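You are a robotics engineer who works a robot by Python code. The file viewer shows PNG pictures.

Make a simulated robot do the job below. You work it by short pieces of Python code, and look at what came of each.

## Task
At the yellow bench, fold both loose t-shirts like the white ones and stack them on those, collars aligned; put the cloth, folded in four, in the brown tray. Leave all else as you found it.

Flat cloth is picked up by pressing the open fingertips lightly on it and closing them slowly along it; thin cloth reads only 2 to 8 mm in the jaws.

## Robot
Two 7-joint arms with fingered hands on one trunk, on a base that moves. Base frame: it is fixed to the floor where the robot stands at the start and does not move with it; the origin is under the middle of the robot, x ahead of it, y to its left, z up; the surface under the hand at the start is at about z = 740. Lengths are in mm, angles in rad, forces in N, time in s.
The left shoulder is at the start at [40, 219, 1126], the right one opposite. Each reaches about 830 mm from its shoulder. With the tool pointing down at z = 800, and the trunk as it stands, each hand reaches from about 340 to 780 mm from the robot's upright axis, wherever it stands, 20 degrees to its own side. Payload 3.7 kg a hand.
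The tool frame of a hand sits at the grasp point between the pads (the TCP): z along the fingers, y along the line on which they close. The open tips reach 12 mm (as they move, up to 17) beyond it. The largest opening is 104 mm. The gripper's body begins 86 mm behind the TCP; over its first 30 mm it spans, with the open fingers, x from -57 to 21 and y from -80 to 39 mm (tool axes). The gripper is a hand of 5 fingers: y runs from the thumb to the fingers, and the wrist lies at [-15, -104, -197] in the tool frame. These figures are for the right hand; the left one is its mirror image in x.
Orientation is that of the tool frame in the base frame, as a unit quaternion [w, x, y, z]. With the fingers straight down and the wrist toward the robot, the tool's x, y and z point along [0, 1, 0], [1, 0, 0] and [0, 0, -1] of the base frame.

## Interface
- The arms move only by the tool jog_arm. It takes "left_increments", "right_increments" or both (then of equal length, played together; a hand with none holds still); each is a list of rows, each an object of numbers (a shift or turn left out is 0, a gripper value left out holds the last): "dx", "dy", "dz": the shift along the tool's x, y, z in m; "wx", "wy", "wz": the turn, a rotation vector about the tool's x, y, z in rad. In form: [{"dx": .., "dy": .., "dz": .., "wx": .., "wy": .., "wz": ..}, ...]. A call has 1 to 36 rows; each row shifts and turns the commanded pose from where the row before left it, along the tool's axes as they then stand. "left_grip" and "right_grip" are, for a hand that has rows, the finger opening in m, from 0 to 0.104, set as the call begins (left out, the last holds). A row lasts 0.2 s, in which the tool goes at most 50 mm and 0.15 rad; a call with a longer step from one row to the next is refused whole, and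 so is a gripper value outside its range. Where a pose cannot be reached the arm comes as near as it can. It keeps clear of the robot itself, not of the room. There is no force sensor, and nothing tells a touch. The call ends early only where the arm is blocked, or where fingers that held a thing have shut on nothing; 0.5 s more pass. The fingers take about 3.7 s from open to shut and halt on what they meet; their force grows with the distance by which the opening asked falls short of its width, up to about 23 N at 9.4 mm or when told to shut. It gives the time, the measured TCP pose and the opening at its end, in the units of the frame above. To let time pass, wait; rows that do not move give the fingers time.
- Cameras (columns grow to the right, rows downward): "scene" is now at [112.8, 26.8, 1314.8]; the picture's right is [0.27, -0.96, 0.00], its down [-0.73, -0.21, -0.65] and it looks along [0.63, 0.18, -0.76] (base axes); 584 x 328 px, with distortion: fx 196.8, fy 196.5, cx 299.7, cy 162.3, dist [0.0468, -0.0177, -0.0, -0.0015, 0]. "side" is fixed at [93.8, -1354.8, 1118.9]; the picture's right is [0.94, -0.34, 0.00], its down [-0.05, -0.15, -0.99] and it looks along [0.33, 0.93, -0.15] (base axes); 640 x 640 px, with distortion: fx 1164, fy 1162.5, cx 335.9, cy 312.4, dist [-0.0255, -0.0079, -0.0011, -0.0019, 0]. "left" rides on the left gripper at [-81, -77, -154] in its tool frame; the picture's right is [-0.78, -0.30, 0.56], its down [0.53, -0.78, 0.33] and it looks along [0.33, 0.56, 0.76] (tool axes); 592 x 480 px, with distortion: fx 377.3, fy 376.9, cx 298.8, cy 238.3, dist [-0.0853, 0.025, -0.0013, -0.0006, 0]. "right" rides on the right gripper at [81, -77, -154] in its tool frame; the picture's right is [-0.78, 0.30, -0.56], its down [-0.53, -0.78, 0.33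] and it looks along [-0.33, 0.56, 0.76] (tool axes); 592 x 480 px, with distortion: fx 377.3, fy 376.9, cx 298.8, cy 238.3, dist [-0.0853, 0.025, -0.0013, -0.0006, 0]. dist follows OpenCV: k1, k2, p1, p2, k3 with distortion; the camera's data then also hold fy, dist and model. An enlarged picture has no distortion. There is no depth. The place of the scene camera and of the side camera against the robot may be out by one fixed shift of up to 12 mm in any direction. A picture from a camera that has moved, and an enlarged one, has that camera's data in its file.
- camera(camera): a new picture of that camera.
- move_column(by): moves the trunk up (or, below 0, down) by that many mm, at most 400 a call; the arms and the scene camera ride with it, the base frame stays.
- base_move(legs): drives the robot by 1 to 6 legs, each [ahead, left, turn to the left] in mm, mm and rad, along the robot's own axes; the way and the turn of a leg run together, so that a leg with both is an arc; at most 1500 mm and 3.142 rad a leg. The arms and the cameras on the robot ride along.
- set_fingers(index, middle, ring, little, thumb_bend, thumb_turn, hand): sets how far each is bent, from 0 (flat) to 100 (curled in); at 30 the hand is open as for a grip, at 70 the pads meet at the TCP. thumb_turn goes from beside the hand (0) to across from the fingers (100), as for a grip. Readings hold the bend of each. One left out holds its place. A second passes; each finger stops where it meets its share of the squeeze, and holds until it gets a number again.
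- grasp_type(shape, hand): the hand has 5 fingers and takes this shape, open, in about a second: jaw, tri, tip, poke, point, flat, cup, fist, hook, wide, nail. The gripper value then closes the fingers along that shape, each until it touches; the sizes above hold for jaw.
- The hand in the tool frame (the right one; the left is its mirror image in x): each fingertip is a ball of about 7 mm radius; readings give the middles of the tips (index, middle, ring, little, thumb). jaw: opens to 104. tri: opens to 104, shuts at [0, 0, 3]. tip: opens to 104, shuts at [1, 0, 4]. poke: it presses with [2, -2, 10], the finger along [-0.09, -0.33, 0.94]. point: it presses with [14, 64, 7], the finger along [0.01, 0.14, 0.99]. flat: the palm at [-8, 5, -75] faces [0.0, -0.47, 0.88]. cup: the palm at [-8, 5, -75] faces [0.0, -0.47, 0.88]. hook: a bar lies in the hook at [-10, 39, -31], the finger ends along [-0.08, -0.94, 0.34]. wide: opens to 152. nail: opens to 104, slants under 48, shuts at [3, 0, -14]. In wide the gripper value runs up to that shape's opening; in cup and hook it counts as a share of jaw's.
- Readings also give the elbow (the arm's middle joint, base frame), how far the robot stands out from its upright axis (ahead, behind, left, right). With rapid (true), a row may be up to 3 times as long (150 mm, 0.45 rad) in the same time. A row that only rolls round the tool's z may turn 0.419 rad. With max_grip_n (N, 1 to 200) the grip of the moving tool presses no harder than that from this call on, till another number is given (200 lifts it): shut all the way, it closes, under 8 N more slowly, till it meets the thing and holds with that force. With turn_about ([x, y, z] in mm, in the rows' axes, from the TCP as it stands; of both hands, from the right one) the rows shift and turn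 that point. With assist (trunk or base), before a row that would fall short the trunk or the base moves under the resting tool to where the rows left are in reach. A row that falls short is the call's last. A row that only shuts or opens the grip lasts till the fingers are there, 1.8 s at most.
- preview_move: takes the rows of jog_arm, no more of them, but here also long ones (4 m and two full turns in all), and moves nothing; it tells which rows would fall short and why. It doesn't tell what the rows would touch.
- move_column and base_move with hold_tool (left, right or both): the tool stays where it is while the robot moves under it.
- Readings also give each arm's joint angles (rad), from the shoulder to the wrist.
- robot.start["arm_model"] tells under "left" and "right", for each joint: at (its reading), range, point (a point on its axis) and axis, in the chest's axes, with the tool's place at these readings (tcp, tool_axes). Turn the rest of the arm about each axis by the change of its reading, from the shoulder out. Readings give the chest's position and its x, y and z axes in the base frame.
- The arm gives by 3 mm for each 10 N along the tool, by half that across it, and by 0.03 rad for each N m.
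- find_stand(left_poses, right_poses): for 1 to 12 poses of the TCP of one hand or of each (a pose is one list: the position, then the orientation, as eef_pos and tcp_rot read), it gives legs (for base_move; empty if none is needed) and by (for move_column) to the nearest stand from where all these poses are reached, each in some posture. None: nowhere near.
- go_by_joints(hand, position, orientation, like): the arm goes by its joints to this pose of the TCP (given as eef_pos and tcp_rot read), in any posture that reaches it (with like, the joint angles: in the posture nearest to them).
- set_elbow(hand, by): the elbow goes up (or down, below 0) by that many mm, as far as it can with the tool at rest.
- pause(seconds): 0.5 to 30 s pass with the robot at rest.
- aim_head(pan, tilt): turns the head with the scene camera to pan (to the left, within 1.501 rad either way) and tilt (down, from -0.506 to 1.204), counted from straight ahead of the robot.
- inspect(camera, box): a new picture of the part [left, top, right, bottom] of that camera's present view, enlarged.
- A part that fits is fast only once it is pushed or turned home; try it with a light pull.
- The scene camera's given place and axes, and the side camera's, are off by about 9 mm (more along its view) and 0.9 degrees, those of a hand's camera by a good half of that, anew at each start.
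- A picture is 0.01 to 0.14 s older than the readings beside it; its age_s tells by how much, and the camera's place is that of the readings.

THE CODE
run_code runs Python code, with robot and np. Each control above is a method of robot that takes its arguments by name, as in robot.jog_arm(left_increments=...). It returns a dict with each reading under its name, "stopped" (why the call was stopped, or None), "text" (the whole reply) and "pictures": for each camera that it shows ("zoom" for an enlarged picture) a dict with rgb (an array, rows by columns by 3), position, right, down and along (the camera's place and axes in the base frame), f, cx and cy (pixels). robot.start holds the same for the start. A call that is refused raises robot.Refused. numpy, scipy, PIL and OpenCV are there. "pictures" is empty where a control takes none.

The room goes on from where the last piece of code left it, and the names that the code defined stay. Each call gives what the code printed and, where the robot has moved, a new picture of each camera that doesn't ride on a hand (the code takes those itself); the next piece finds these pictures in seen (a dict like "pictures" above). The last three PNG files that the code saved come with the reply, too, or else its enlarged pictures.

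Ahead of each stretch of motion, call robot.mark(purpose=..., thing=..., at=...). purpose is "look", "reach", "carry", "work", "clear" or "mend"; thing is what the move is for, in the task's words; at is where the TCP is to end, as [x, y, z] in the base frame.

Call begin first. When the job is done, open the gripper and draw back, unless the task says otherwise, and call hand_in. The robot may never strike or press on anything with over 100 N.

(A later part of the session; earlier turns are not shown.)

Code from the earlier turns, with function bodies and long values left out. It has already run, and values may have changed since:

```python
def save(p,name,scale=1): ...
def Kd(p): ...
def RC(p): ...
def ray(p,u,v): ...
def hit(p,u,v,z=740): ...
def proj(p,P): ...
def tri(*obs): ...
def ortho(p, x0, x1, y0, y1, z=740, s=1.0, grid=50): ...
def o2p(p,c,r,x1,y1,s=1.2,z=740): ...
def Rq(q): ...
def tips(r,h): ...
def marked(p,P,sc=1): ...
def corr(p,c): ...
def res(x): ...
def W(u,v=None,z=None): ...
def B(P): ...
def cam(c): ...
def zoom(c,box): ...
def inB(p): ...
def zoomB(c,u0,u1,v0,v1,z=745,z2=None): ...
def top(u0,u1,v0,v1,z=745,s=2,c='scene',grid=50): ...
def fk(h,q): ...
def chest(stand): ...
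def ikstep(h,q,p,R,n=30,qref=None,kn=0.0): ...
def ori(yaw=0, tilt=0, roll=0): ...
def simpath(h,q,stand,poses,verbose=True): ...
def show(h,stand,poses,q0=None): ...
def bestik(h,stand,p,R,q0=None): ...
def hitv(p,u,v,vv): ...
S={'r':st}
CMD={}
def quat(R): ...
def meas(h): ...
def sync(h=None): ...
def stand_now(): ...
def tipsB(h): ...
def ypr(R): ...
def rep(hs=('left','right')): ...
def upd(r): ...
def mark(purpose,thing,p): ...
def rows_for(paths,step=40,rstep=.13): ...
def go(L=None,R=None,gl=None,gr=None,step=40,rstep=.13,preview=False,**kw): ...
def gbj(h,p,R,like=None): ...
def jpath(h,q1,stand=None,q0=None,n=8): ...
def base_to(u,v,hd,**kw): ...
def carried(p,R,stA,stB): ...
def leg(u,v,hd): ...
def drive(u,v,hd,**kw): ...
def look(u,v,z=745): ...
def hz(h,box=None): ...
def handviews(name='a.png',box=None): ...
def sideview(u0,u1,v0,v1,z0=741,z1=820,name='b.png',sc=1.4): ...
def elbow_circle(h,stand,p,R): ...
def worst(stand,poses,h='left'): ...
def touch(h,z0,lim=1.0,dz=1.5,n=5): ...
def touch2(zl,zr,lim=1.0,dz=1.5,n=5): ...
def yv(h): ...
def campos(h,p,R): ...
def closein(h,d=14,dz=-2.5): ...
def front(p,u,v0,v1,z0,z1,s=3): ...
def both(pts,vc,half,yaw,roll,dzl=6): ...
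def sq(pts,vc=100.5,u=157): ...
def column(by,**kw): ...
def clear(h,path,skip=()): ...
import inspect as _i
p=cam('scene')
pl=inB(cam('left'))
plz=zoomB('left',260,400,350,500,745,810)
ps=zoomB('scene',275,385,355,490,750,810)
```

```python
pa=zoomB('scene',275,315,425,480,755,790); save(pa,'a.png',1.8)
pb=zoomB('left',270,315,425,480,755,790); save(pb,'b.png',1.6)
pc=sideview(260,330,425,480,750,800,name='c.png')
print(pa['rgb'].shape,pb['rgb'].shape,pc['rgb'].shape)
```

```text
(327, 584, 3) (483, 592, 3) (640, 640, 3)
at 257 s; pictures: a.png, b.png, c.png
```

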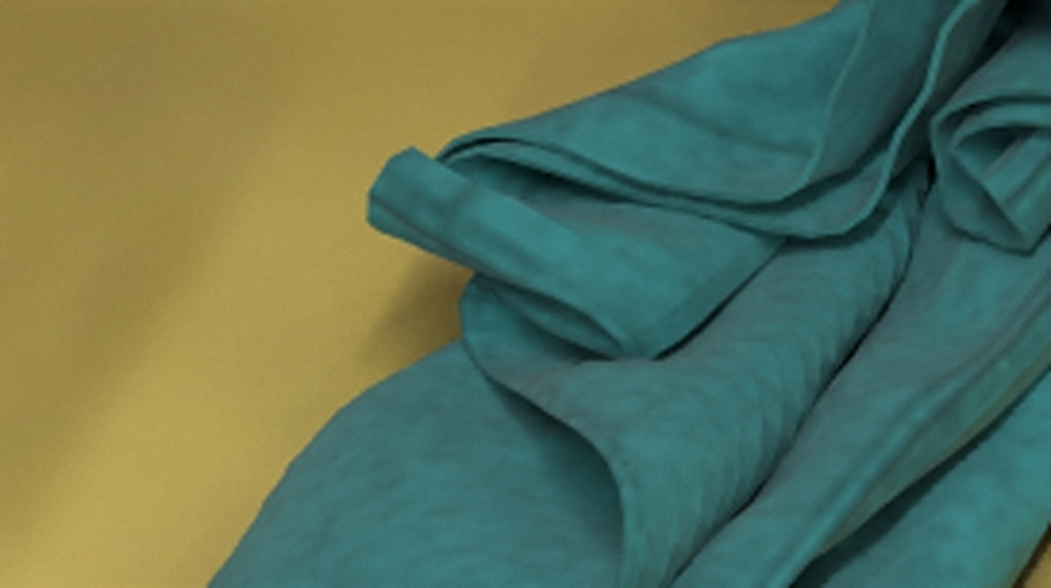

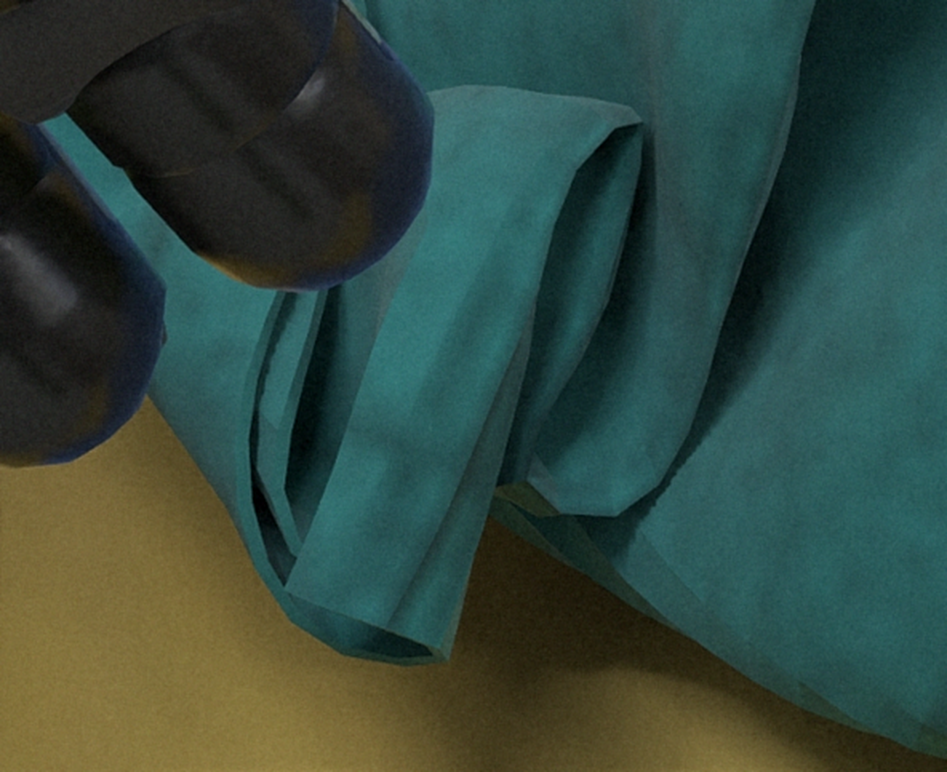

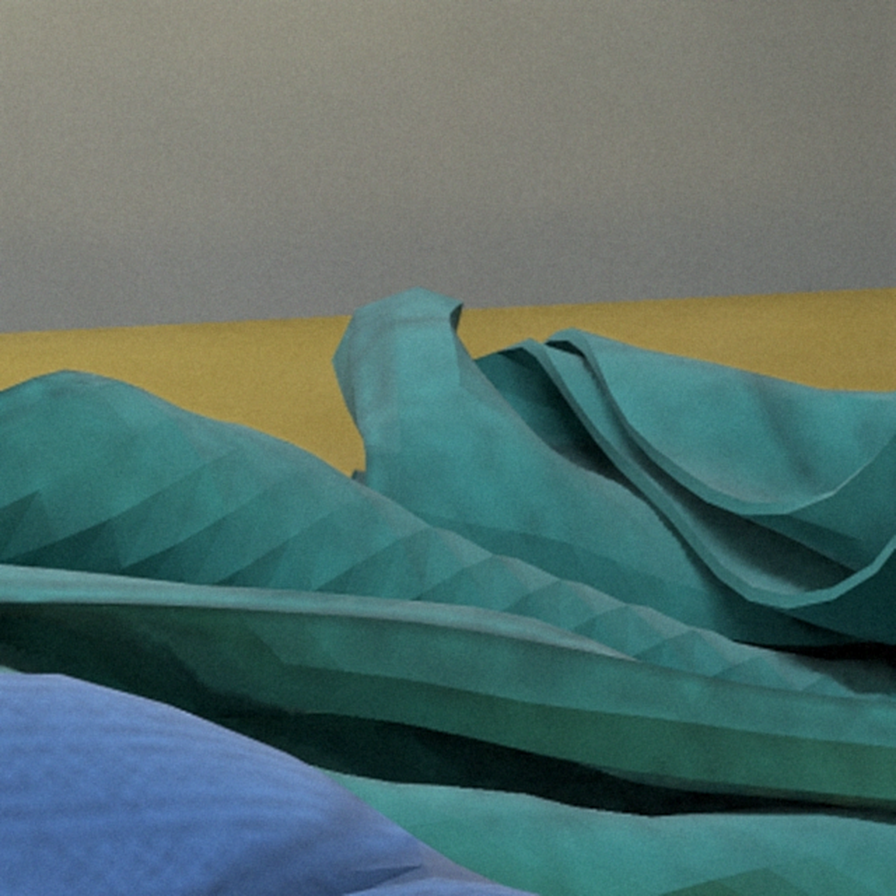

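```python
LA=[((216,500,900),ori(-60)),((285,465,840),ori(0)),((293,461,778),ori(0)),((285,540,870),ori(10)),((270,545,880),ori(15))]
RBp=[((240,290,880),ori(60,0,-10)),((329,390,770),ori(90,0,-20)),((329,390,770),ori(60,10,-10)),((270,305,875),ori(20))]
for st_ in [(-250,150,25,1217),(-250,150,25,1160),(-230,130,25,1160),(-230,130,20,1160),(-220,120,25,1180),(-210,110,25,1217),(-230,150,30,1180),(-210,130,30,1217)]:
    print(st_,worst(st_,LA),[d for _,d in worst(st_,RBp,'right')])
s0=np.array(stand_now())
for tg in [(-210,130,30,1217),(-230,130,25,1217)]:
    print([worst(tuple(s0+(np.array(tg)-s0)*t),LA[:1])[0] for t in np.linspace(0,1,5)], carried(*CMD['right'],tuple(s0),tg)[0])
print(S['r']['stands out'])
```

```text
(-250, 150, 25, 1217) [(606, 552), (570, 534), (538, 564), (591, 539), (603, 522)] [406, 572, 555, 441]
(-250, 150, 25, 1160) [(614, 542), (584, 517), (561, 542), (602, 526), (612, 510)] [390, 548, 530, 426]
(-230, 130, 25, 1160) [(608, 533), (582, 504), (562, 529), (598, 515), (607, 498)] [389, 546, 528, 426]
(-230, 130, 20, 1160) [(624, 515), (597, 485), (578, 510), (613, 496), (621, 480)] [408, 564, 546, 445]
(-220, 120, 25, 1180) [(603, 532), (577, 503), (556, 530), (593, 513), (602, 497)] [394, 553, 537, 432]
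(-210, 110, 25, 1217) [(594, 536), (568, 508), (542, 539), (584, 518), (593, 501)] [405, 569, 554, 444]
(-230, 150, 30, 1180) [(607, 546), (576, 522), (551, 549), (595, 530), (606, 514)] [362, 524, 507, 398]
(-210, 130, 30, 1217) [(596, 545), (567, 521), (538, 551), (585, 529), (595, 512)] [374, 539, 525, 411]
[(571, 506), (589, 509), (599, 517), (601, 529), (596, 545)] [102.8 258.9 928.5]
[(571, 506), (588, 509), (599, 517), (603, 529), (601, 543)] [ 92.8 231.1 928.5]
[490.0, 300.0, 640.0, 490.0]
at 257 s; pictures: none, as the robot has not moved
```

```python
mark('reach','teal t-shirt hem corners',(288,463,825))
drive(-220,110,28,hold_tool='left')
look(300,420)
rep()
Lp=[((270,470,870),ori(-15)),((288,463,825),ori(0))]
Rp=[((170,260,900),ori(65,15,-5)),((230,280,880),ori(70,8,-12))]
clear('left',Lp);clear('right',Rp)
go(L=Lp,R=Rp,gl=26,gr=30)
rep()
a=hz('left');save(a,'a.png',1.6)
pr=inB(cam('right'));save(pr,'b.png',1.6)
ps=zoomB('scene',270,385,355,490,750,830); save(ps,'c.png',1.8)
print(tipsB('left').round(1))
```

```text
stand [-216.9  111.7   28.6 1216.2] None [630.0, 300.0, 430.0, 490.0]
l [206.9 508.1 900.3] ypr [-59.   0.  -0.] d [ 0.4 -0.3  0.1] open 49.5 elb [-127.  570. 1103.] q [1.13, 0.51, -1.09, 1.05, 1.71, -1.3, -1.17]
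r [ 96.4 234.2 928.1] ypr [65. 22.  0.] d [ 0.4 -0.1 -0.2] open 47.6 elb [  78. -201.  976.] q [0.23, 0.72, -0.9, 2.52, 0.08, -1.12, 0.65]
left clearance (44, 'wallL', 0)
right clearance (94, 'shelf', 1)
l [288.4 463.2 824.8] ypr [-0. -0.  0.] d [ 0.4  0.2 -0.2] open 28.1 elb [-104.  530. 1064.] q [1.02, 0.36, -1.25, 1.16, 0.86, -0.84, 0.33]
r [229.8 280.7 879.1] ypr [ 70.   8. -12.] d [-0.2  0.7 -0.9] open 29.9 elb [ 148. -123. 1000.] q [0.62, 0.59, -0.96, 2.0, 0.42, -1.14, 0.31]
[[308.8 457.1 821.5]
 [308.4 473.6 822.3]
 [309.1 490.8 825.1]
 [311.8 505.6 837.6]
 [266.9 463.6 821.5]]
at 266 s; pictures: scene, side, a.png, b.png, c.png
```

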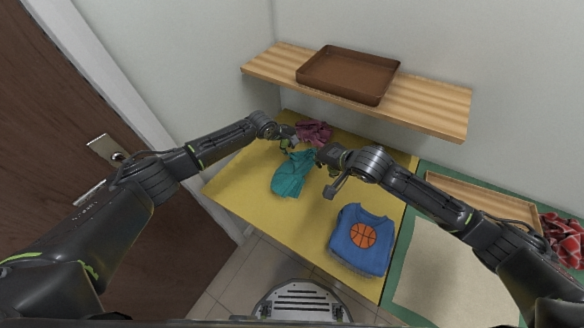

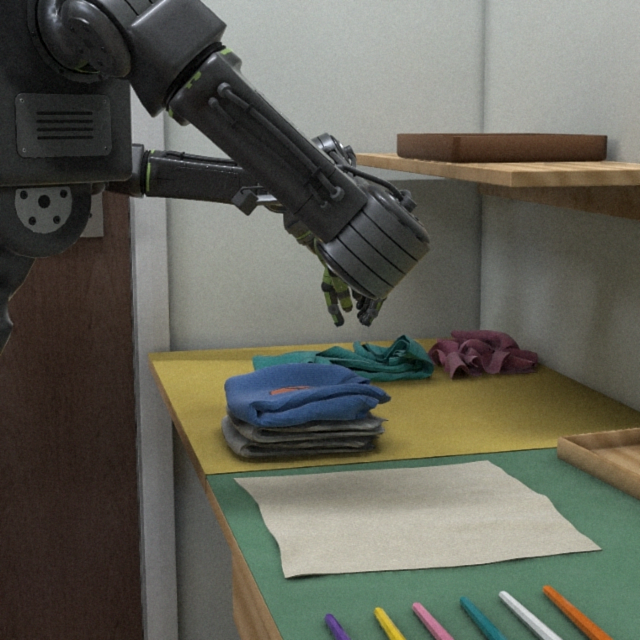

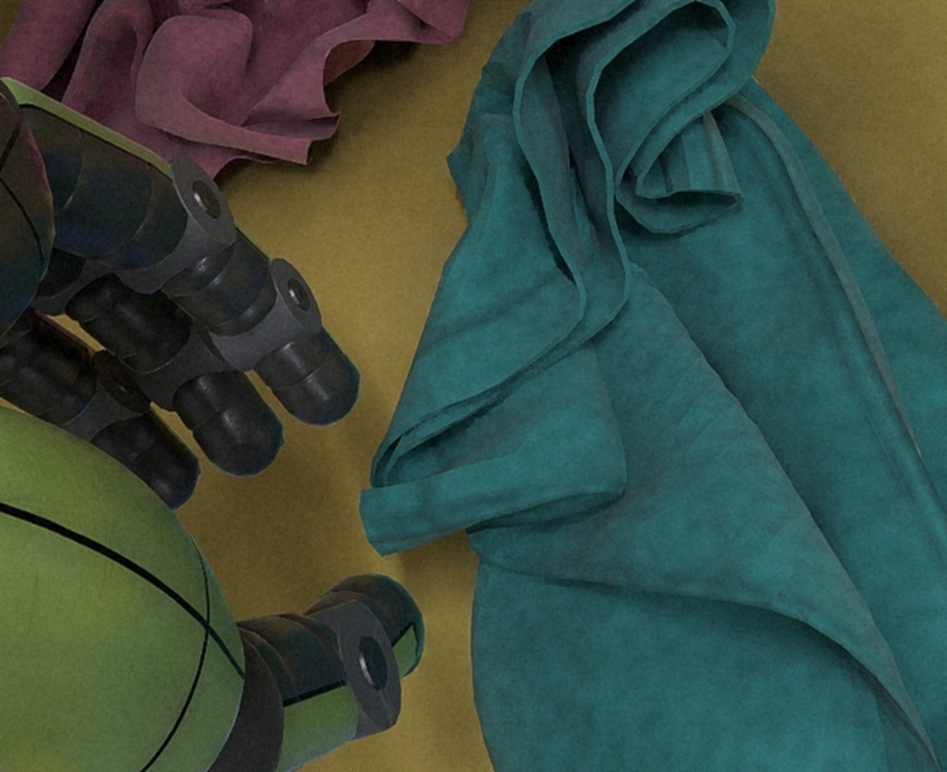

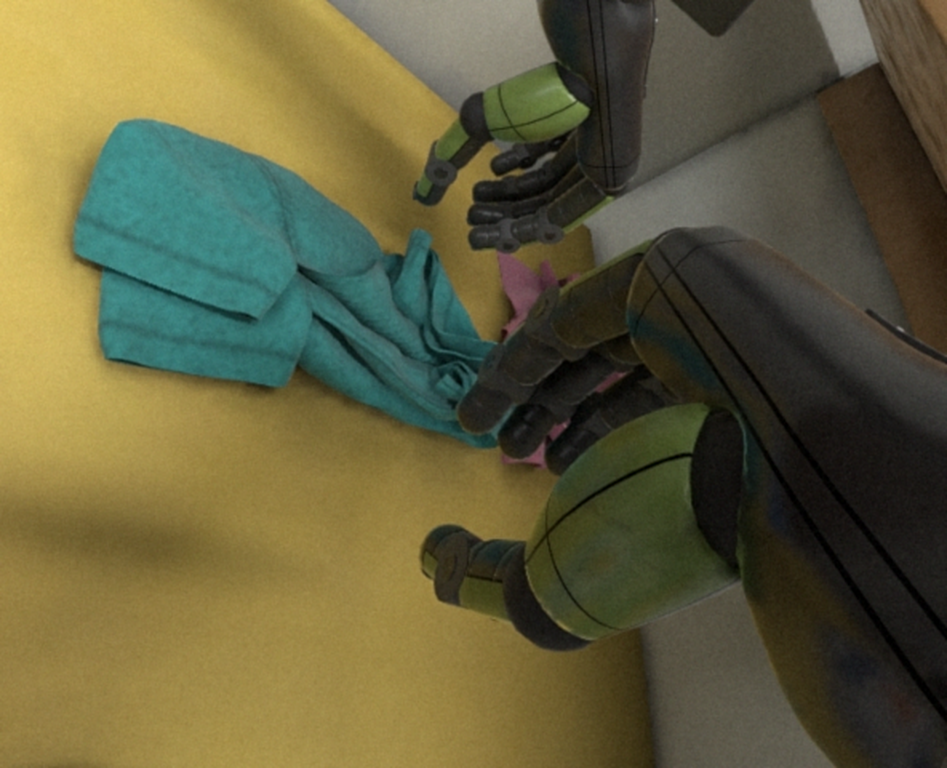

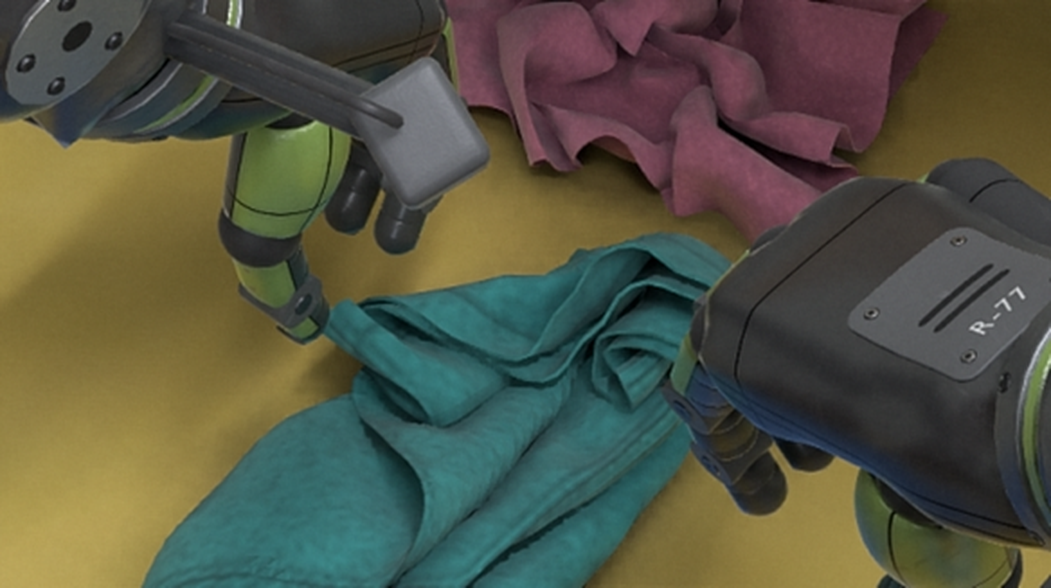

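```python
print(tri((a,362/1.6,491/1.6),(ps,352/1.8,299/1.8),(pa,412/1.8,147/1.8),(pb,285/1.6,592/1.6)))
print(tri((a,382/1.6,555/1.6),(pa,370/1.8,220/1.8),(pb,447/1.6,660/1.6)))
print('root',tri((a,622/1.6,490/1.6),(ps,432/1.8,421/1.8),(pb,642/1.6,123/1.6)))
print('B',tri((a,738/1.6,200/1.6),(ps,632/1.8,407/1.8)))
print('B bend',tri((a,618/1.6,195/1.6),(ps,592/1.8,358/1.8)))
for px in [(322,378),(236,430),(378,625)]: print(hit(a,px[0]/1.6,px[1]/1.6,z=817))
```

```text
(array([301.5, 471.3, 784.6]), [np.float64(1.0050188760708425), np.float64(1.129424299425863), np.float64(1.1050618437417123), np.float64(0.6039133574718082)])
(array([290.4, 475.4, 778.5]), [np.float64(0.8633128991471063), np.float64(0.5486948078230702), np.float64(0.4683182004415704)])
root (array([281.3, 429.1, 772.1]), [np.float64(0.7364359585633403), np.float64(0.6860279350956562), np.float64(0.23341448428307615)])
B (array([324.2, 383.8, 761.4]), [np.float64(0.6782188095114471), np.float64(0.6782188095114009)])
B bend (array([337.8, 403.6, 760.9]), [np.float64(2.938772450311197), np.float64(2.9387724503111867)])
[310.1 456.7 817. ]
[310.8 476.3 817. ]
[267.4 462.8 817. ]
at 266 s; pictures: none, as the robot has not moved
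```

```python
mark('reach','teal t-shirt left hem corner',(292,463,781))
go(L=[((288,463,781),)],step=25)
a=hz('left');save(a,'a.png',1.4)
go(L=[((292,463,781),)],gl=0,step=1.5,max_grip_n=12)
go(L=[((292,463,781),)],gl=0)
rep(['left'])
a=hz('left');save(a,'b.png',1.4)
```

```text
l [291.8 463.7 780.3] ypr [-0. -0.  0.] d [-0.2  0.7 -0.7] open 0.0 elb [ -98.  512. 1048.] q [0.97, 0.3, -1.25, 1.01, 0.86, -0.74, 0.26]
at 270 s; pictures: scene, side, a.png, b.png
```

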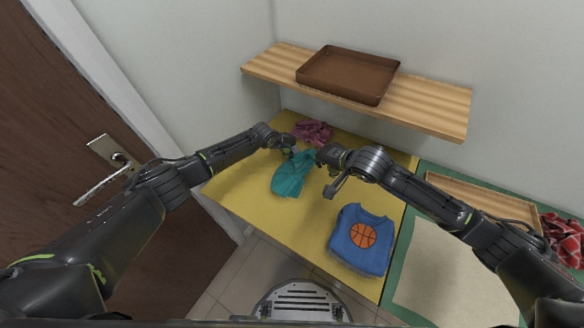

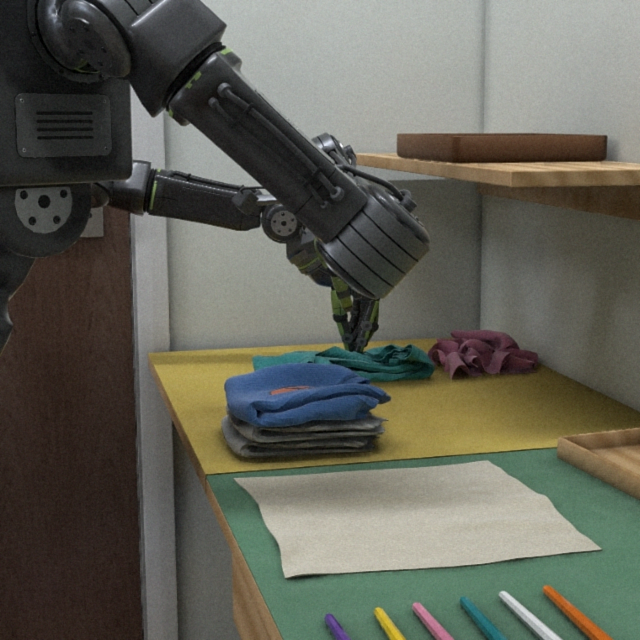

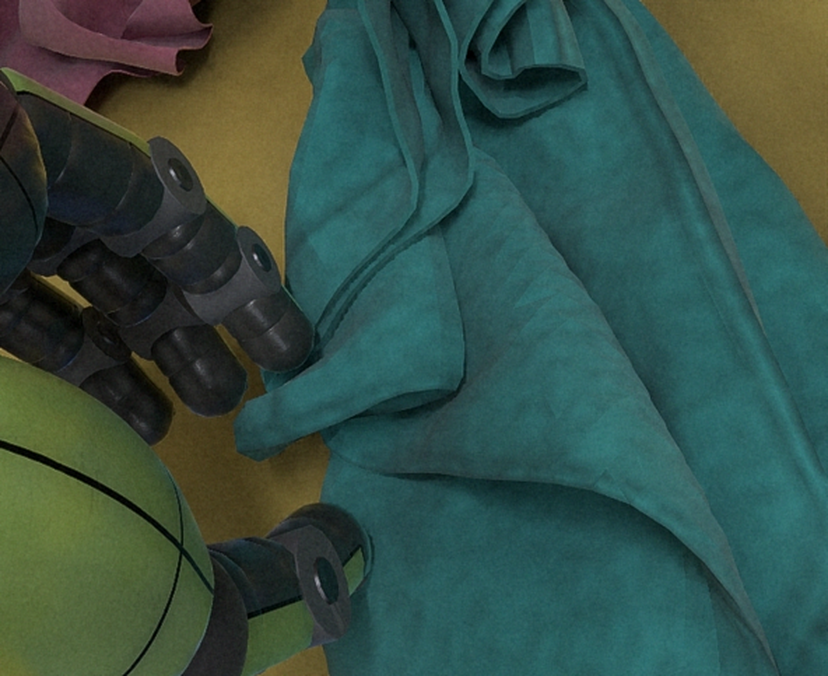

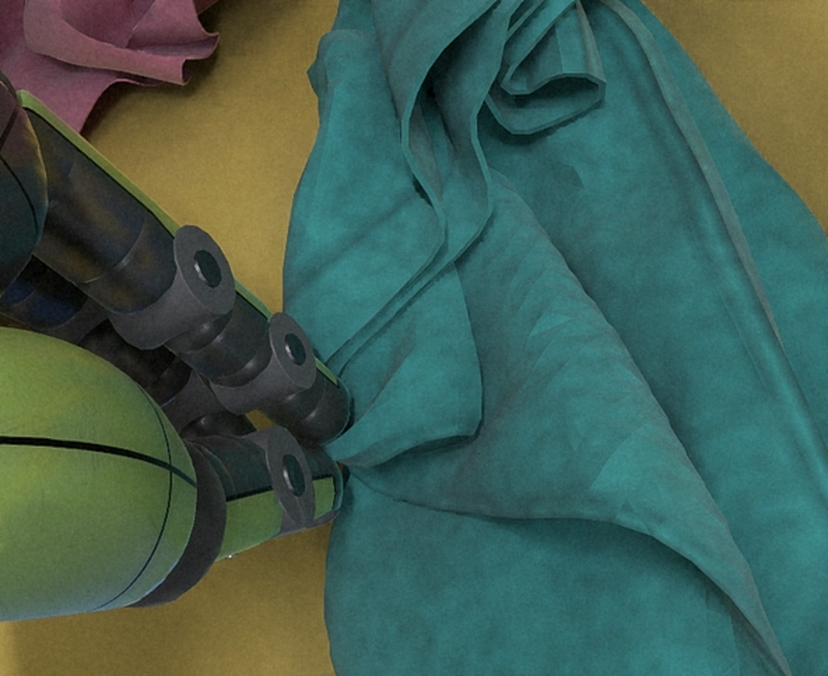

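```python
mark('work','teal t-shirt: spread the hem',(305,535,850))
Lp=[((296,480,815),),((305,535,850),ori(10))]
clear('left',Lp);print(worst(stand_now(),[Lp[1]]))
go(L=Lp,step=22)
rep(['left'])
a=inB(cam('left'));save(a,'a.png',1.6)
pr=zoomB('right',270,400,350,560,745,850);save(pr,'b.png',1.6)
ps=zoomB('scene',270,385,355,550,750,850); save(ps,'c.png',1.8)
```

```text
left clearance (62, 'bench', 0)
[(550, 556)]
l [304.7 535.5 849.5] ypr [10. -0. -0.] d [-0.3  0.5 -0.5] open 0.0 elb [ -95.  535. 1086.] q [1.1, 0.36, -1.21, 0.99, 0.92, -0.85, 0.32]
at 273 s; pictures: scene, side, a.png, b.png, c.png
```

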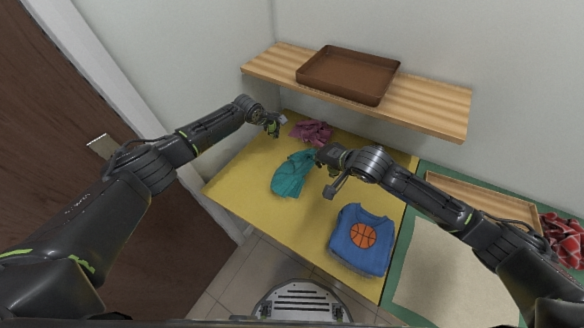

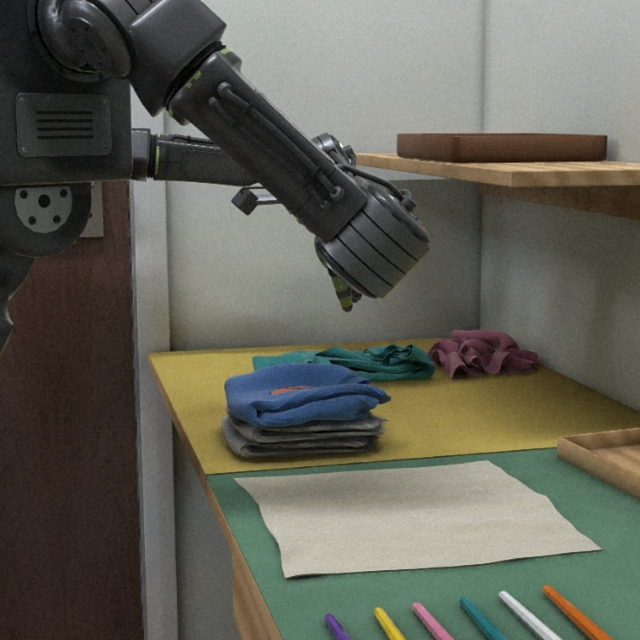

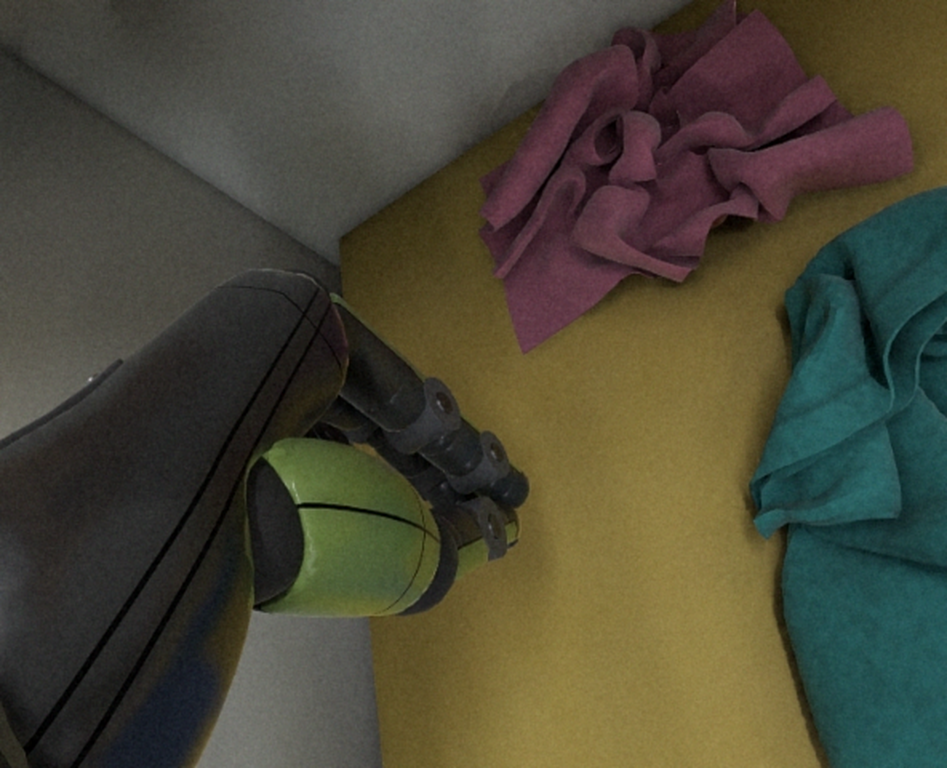

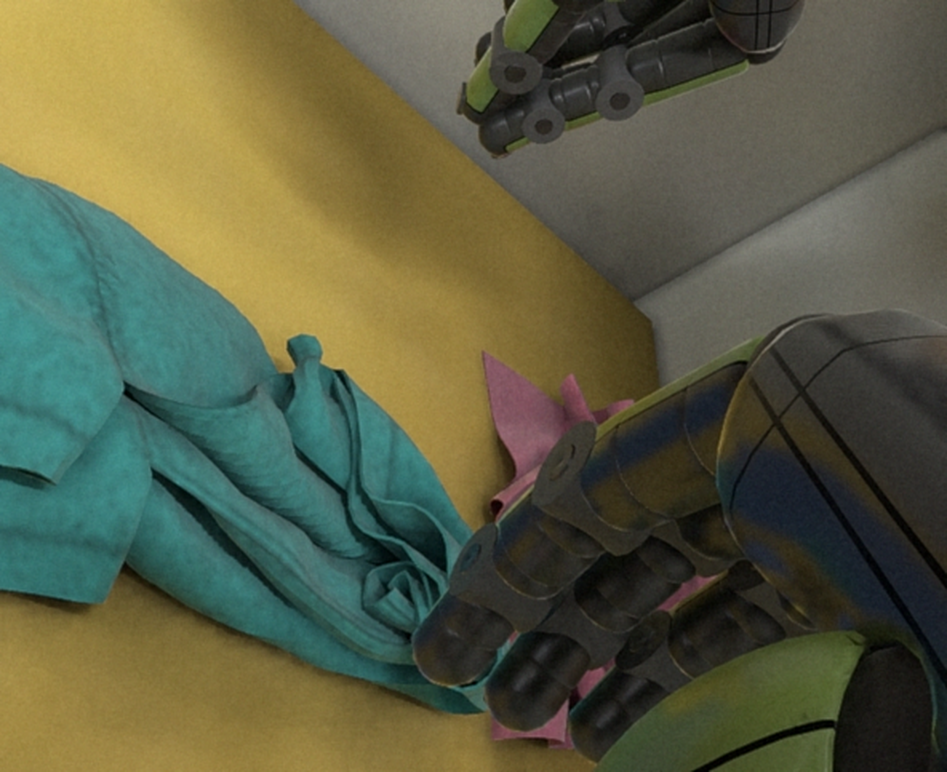

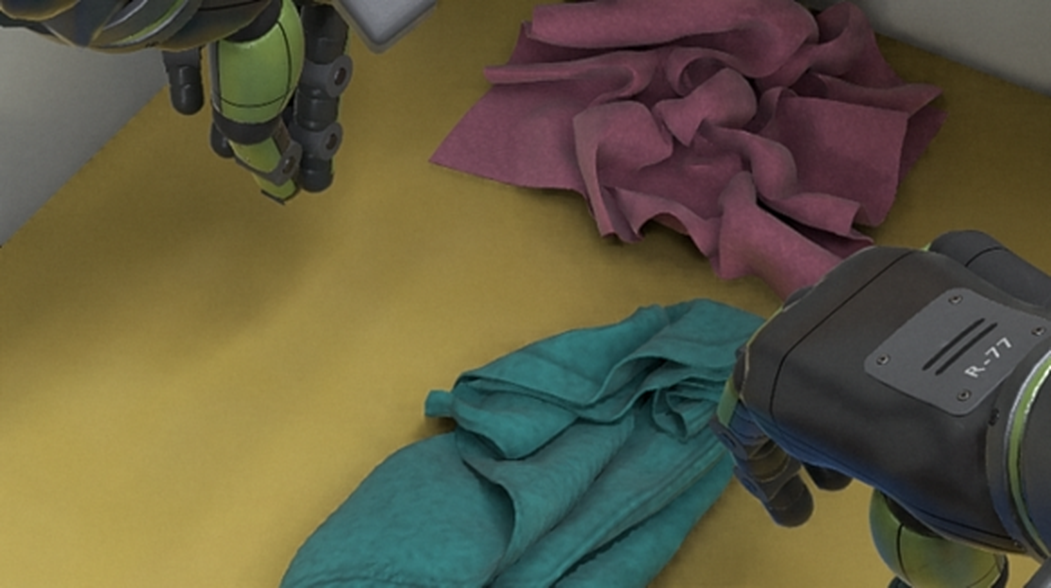

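```python
pa=zoomB('scene',275,315,425,485,745,785); save(pa,'a.png',1.8)
pb=zoomB('left',270,315,425,485,745,785); save(pb,'b.png',1.6)
pc=zoomB('right',270,315,425,485,745,785); save(pc,'c.png',1.6)
print(tri((a,767/1.6,538/1.6),(ps,426/1.8,415/1.8),(pr,289/1.6,343/1.6)))
print(tri((a,756/1.6,520/1.6),(ps,432/1.8,391/1.8),(pr,318/1.6,340/1.6)))
print(tri((a,897/1.6,513/1.6),(ps,508/1.8,458/1.8),(pr,292/1.6,440/1.6)))
```

```text
(array([283.4, 474.1, 760.2]), [np.float64(2.24876349796482), np.float64(1.5255956613567379), np.float64(3.739320390047322)])
(array([289.2, 474.5, 768.4]), [np.float64(2.173885598657643), np.float64(1.2391643293798182), np.float64(3.3967534953910774)])
(array([279.5, 432. , 766. ]), [np.float64(1.0791794321604287), np.float64(1.9871011788671578), np.float64(1.0863484282406264)])
at 273 s; pictures: a.png, b.png, c.png
```

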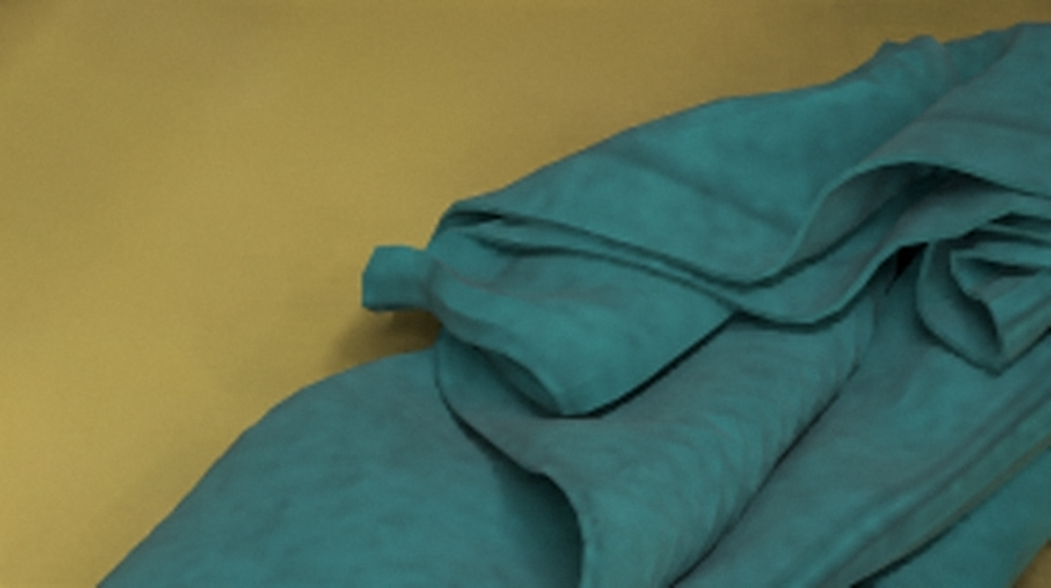

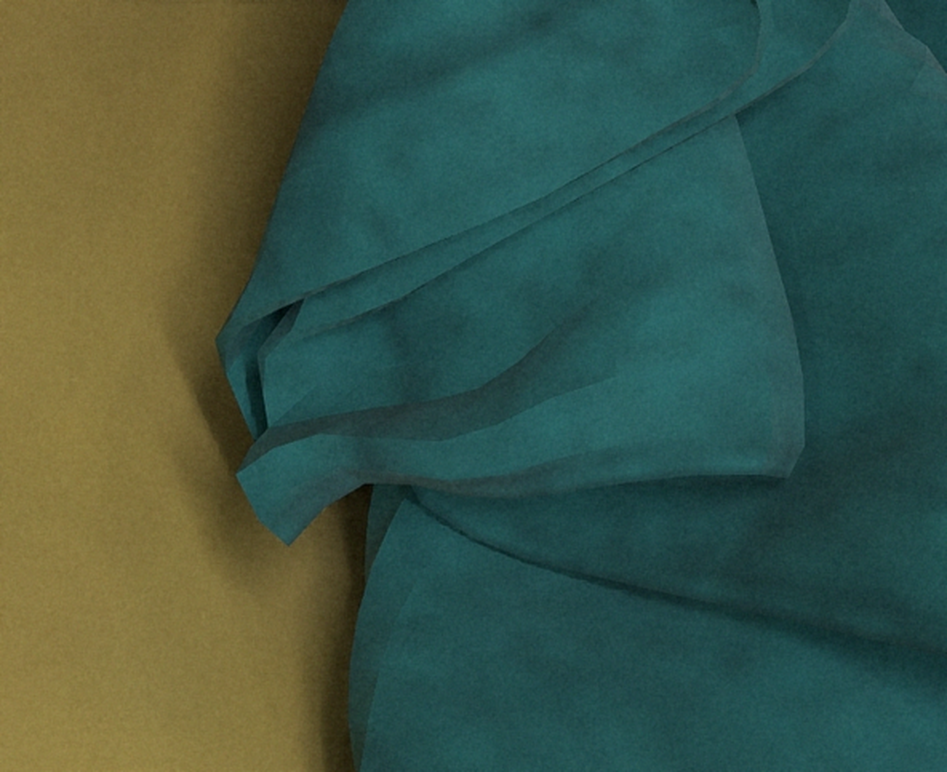

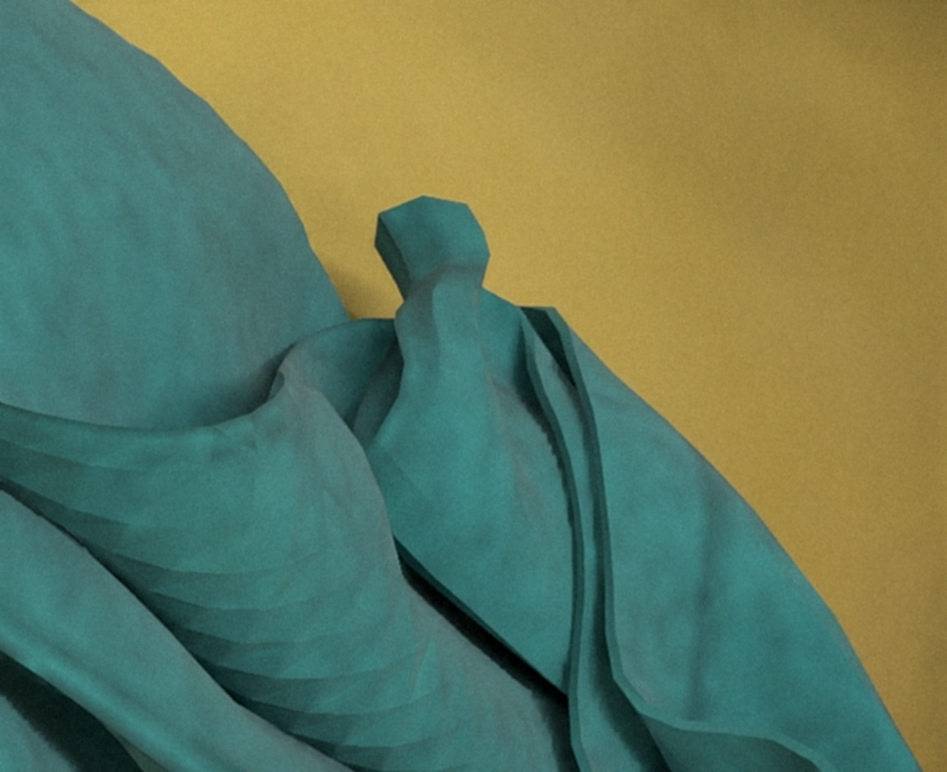

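```python
mark('mend','teal t-shirt left hem corner',(284,472,762))
Rg=ori(-45,8)
Lp=[((284,476,800),Rg),((284,472,763),)]
clear('left',Lp);print(worst(stand_now(),[(p[0],Rg) for p in Lp]))
go(L=Lp,gl=28,step=[20,18])
rep(['left']);print(tipsB('left').round(1))
a=hz('left');save(a,'a.png',1.5)
ps=zoomB('scene',255,345,400,510,745,800); save(ps,'b.png',1.8)
```

```text
left clearance (41, 'bench', 1)
[(509, 600), (453, 614)]
l [284.1 472.8 769.9] ypr [-45.   8.   0.] d [0.1 0.8 6.9] open 26.9 elb [ -32.  451. 1082.] q [1.1, 0.02, -1.0, 0.1, 1.85, -1.03, -1.64]
[[294.5 453.8 768.8]
 [307.1 465.1 768.8]
 [319.  476.8 772.1]
 [329.  486.6 785.2]
 [268.9 487.8 763.5]]
at 276 s; pictures: scene, side, a.png, b.png
```

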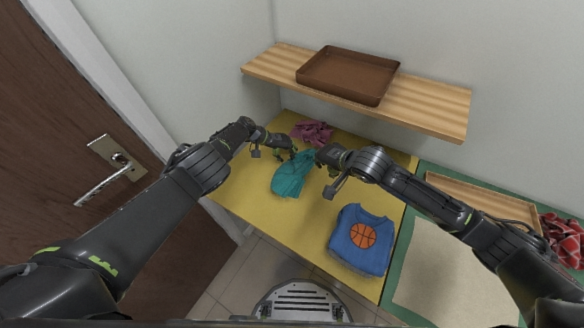

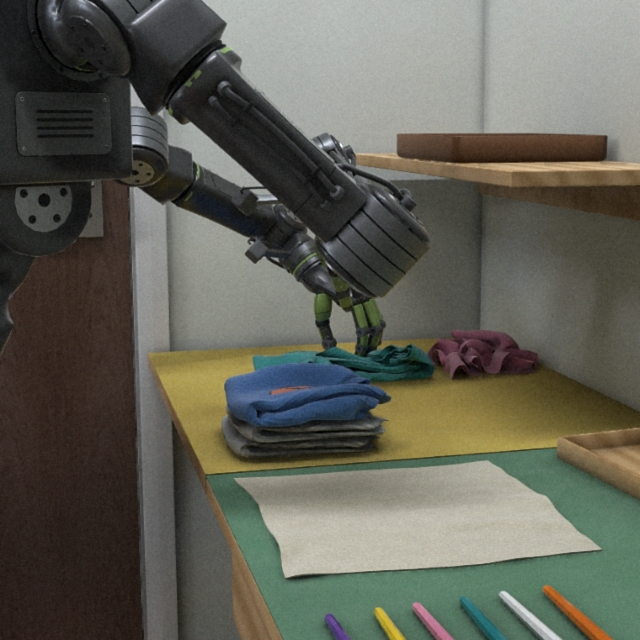

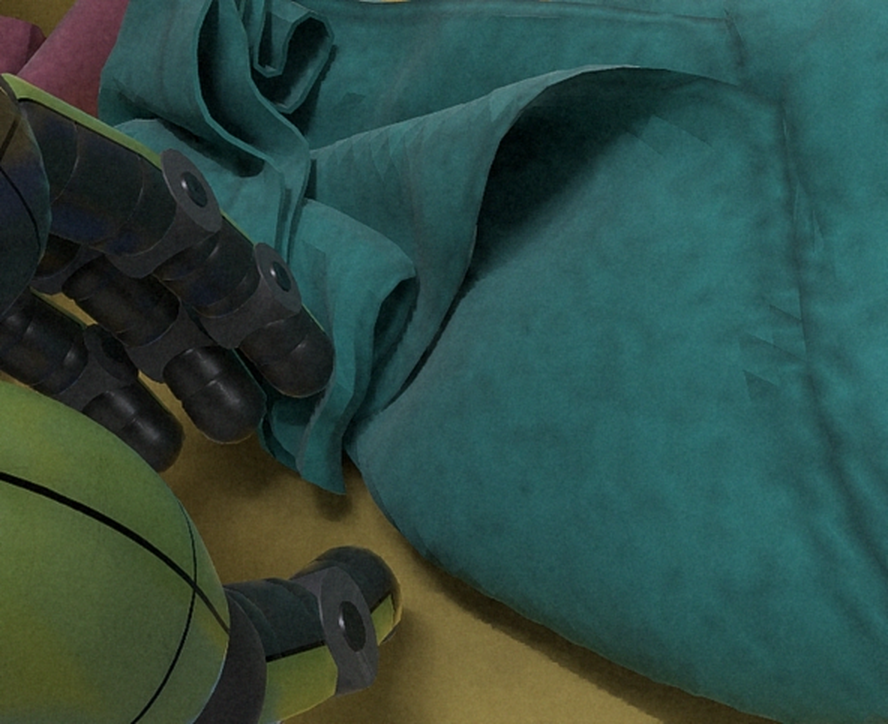

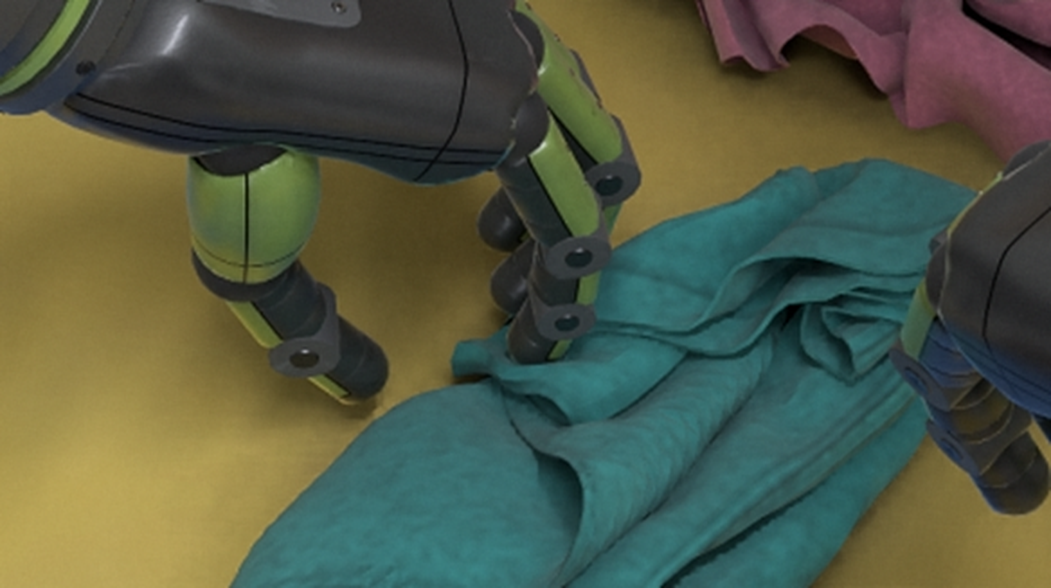

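```python
column(-50,hold_tool='both')
rep()
go(L=[((284,472,763),ori(-45,8))],step=5)
rep(['left']);print(tipsB('left').round(1))
a=hz('left');save(a,'a.png',1.5)
```

```text
stand [-215.2  111.6   28.5 1212.8] None
l [285.1 473.4 769.8] ypr [-45.   8.   0.] d [0. 0. 0.] open 26.9 elb [ -26.  444. 1086.] q [1.12, -0.01, -0.97, 0.03, 1.84, -1.05, -1.68]
r [230.3 280.7 880. ] ypr [ 70.   8. -12.] d [0. 0. 0.] open 29.9 elb [ 151. -122. 1000.] q [0.63, 0.59, -0.96, 2.01, 0.43, -1.14, 0.32]
l [282.9 471.2 762.4] ypr [-45.   8.  -0.] d [-1.1 -0.8 -0.6] open 28.5 elb [ -40.  456. 1070.] q [1.07, 0.04, -0.96, 0.18, 1.79, -1.02, -1.6]
[[294.5 453.1 761.9]
 [305.8 463.5 761.2]
 [317.8 475.1 764.4]
 [327.8 484.9 777.6]
 [267.7 486.2 756. ]]
at 278 s; pictures: scene, side, a.png
```

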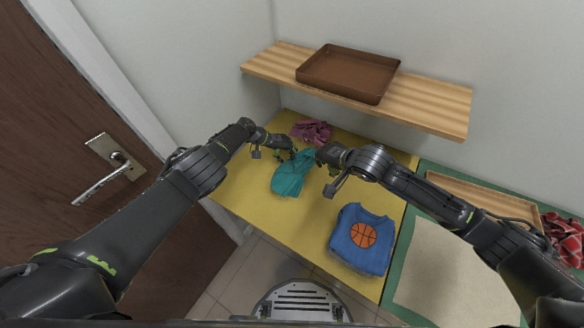

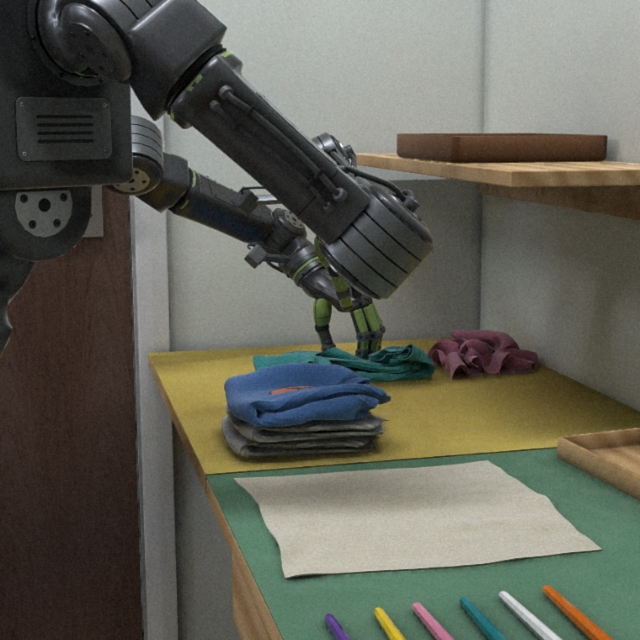

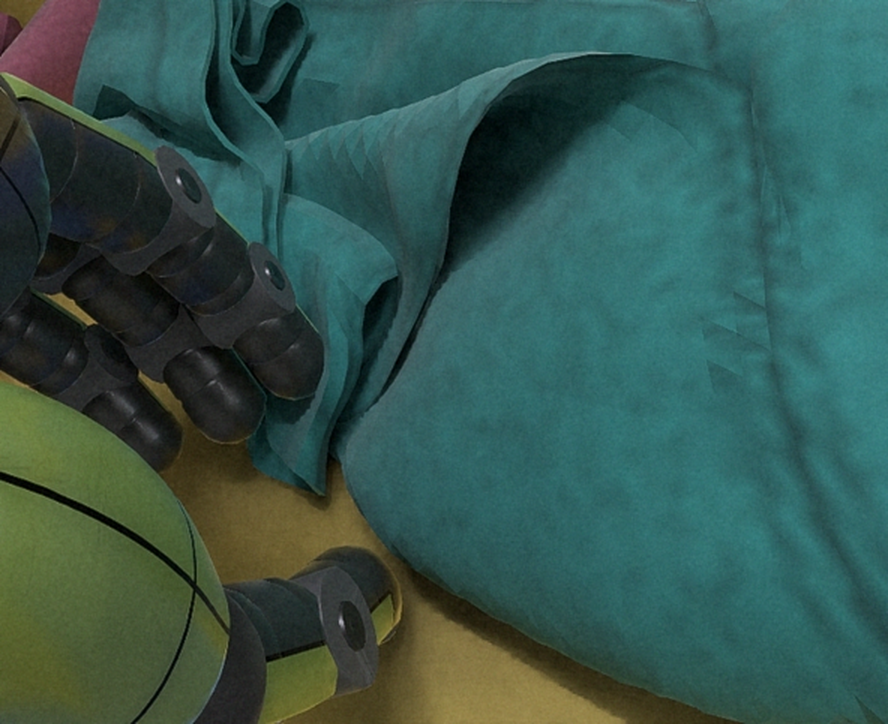

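```python
go(L=[((283,472.5,760.5),)],step=3)
go(L=[((282,473.5,760.5),)],gl=0,step=.3,max_grip_n=12)
go(L=[((282,473.5,760.5),)],gl=0)
rep(['left'])
a=hz('left');save(a,'a.png',1.4)
mark('work','teal t-shirt: spread the hem',(285,480,795))
go(L=[((285,480,795),ori(-30,4))],step=14)
rep(['left'])
a=hz('left');save(a,'b.png',1.4)
ps=zoomB('scene',255,385,360,510,745,820); save(ps,'c.png',1.8)
```

```text
l [280.7 473.1 760.3] ypr [-45.   8.  -0.] d [-1.3 -0.4 -0.2] open 0.0 elb [ -44.  461. 1066.] q [1.05, 0.06, -0.91, 0.21, 1.73, -1.02, -1.59]
l [282.5 479.4 795.4] ypr [-30.   4.   0.] d [-2.5 -0.6  0.4] open 0.0 elb [ -98.  519. 1053.] q [1.0, 0.31, -1.13, 0.84, 1.51, -0.82, -0.81]
at 287 s; pictures: scene, side, a.png, b.png, c.png
```

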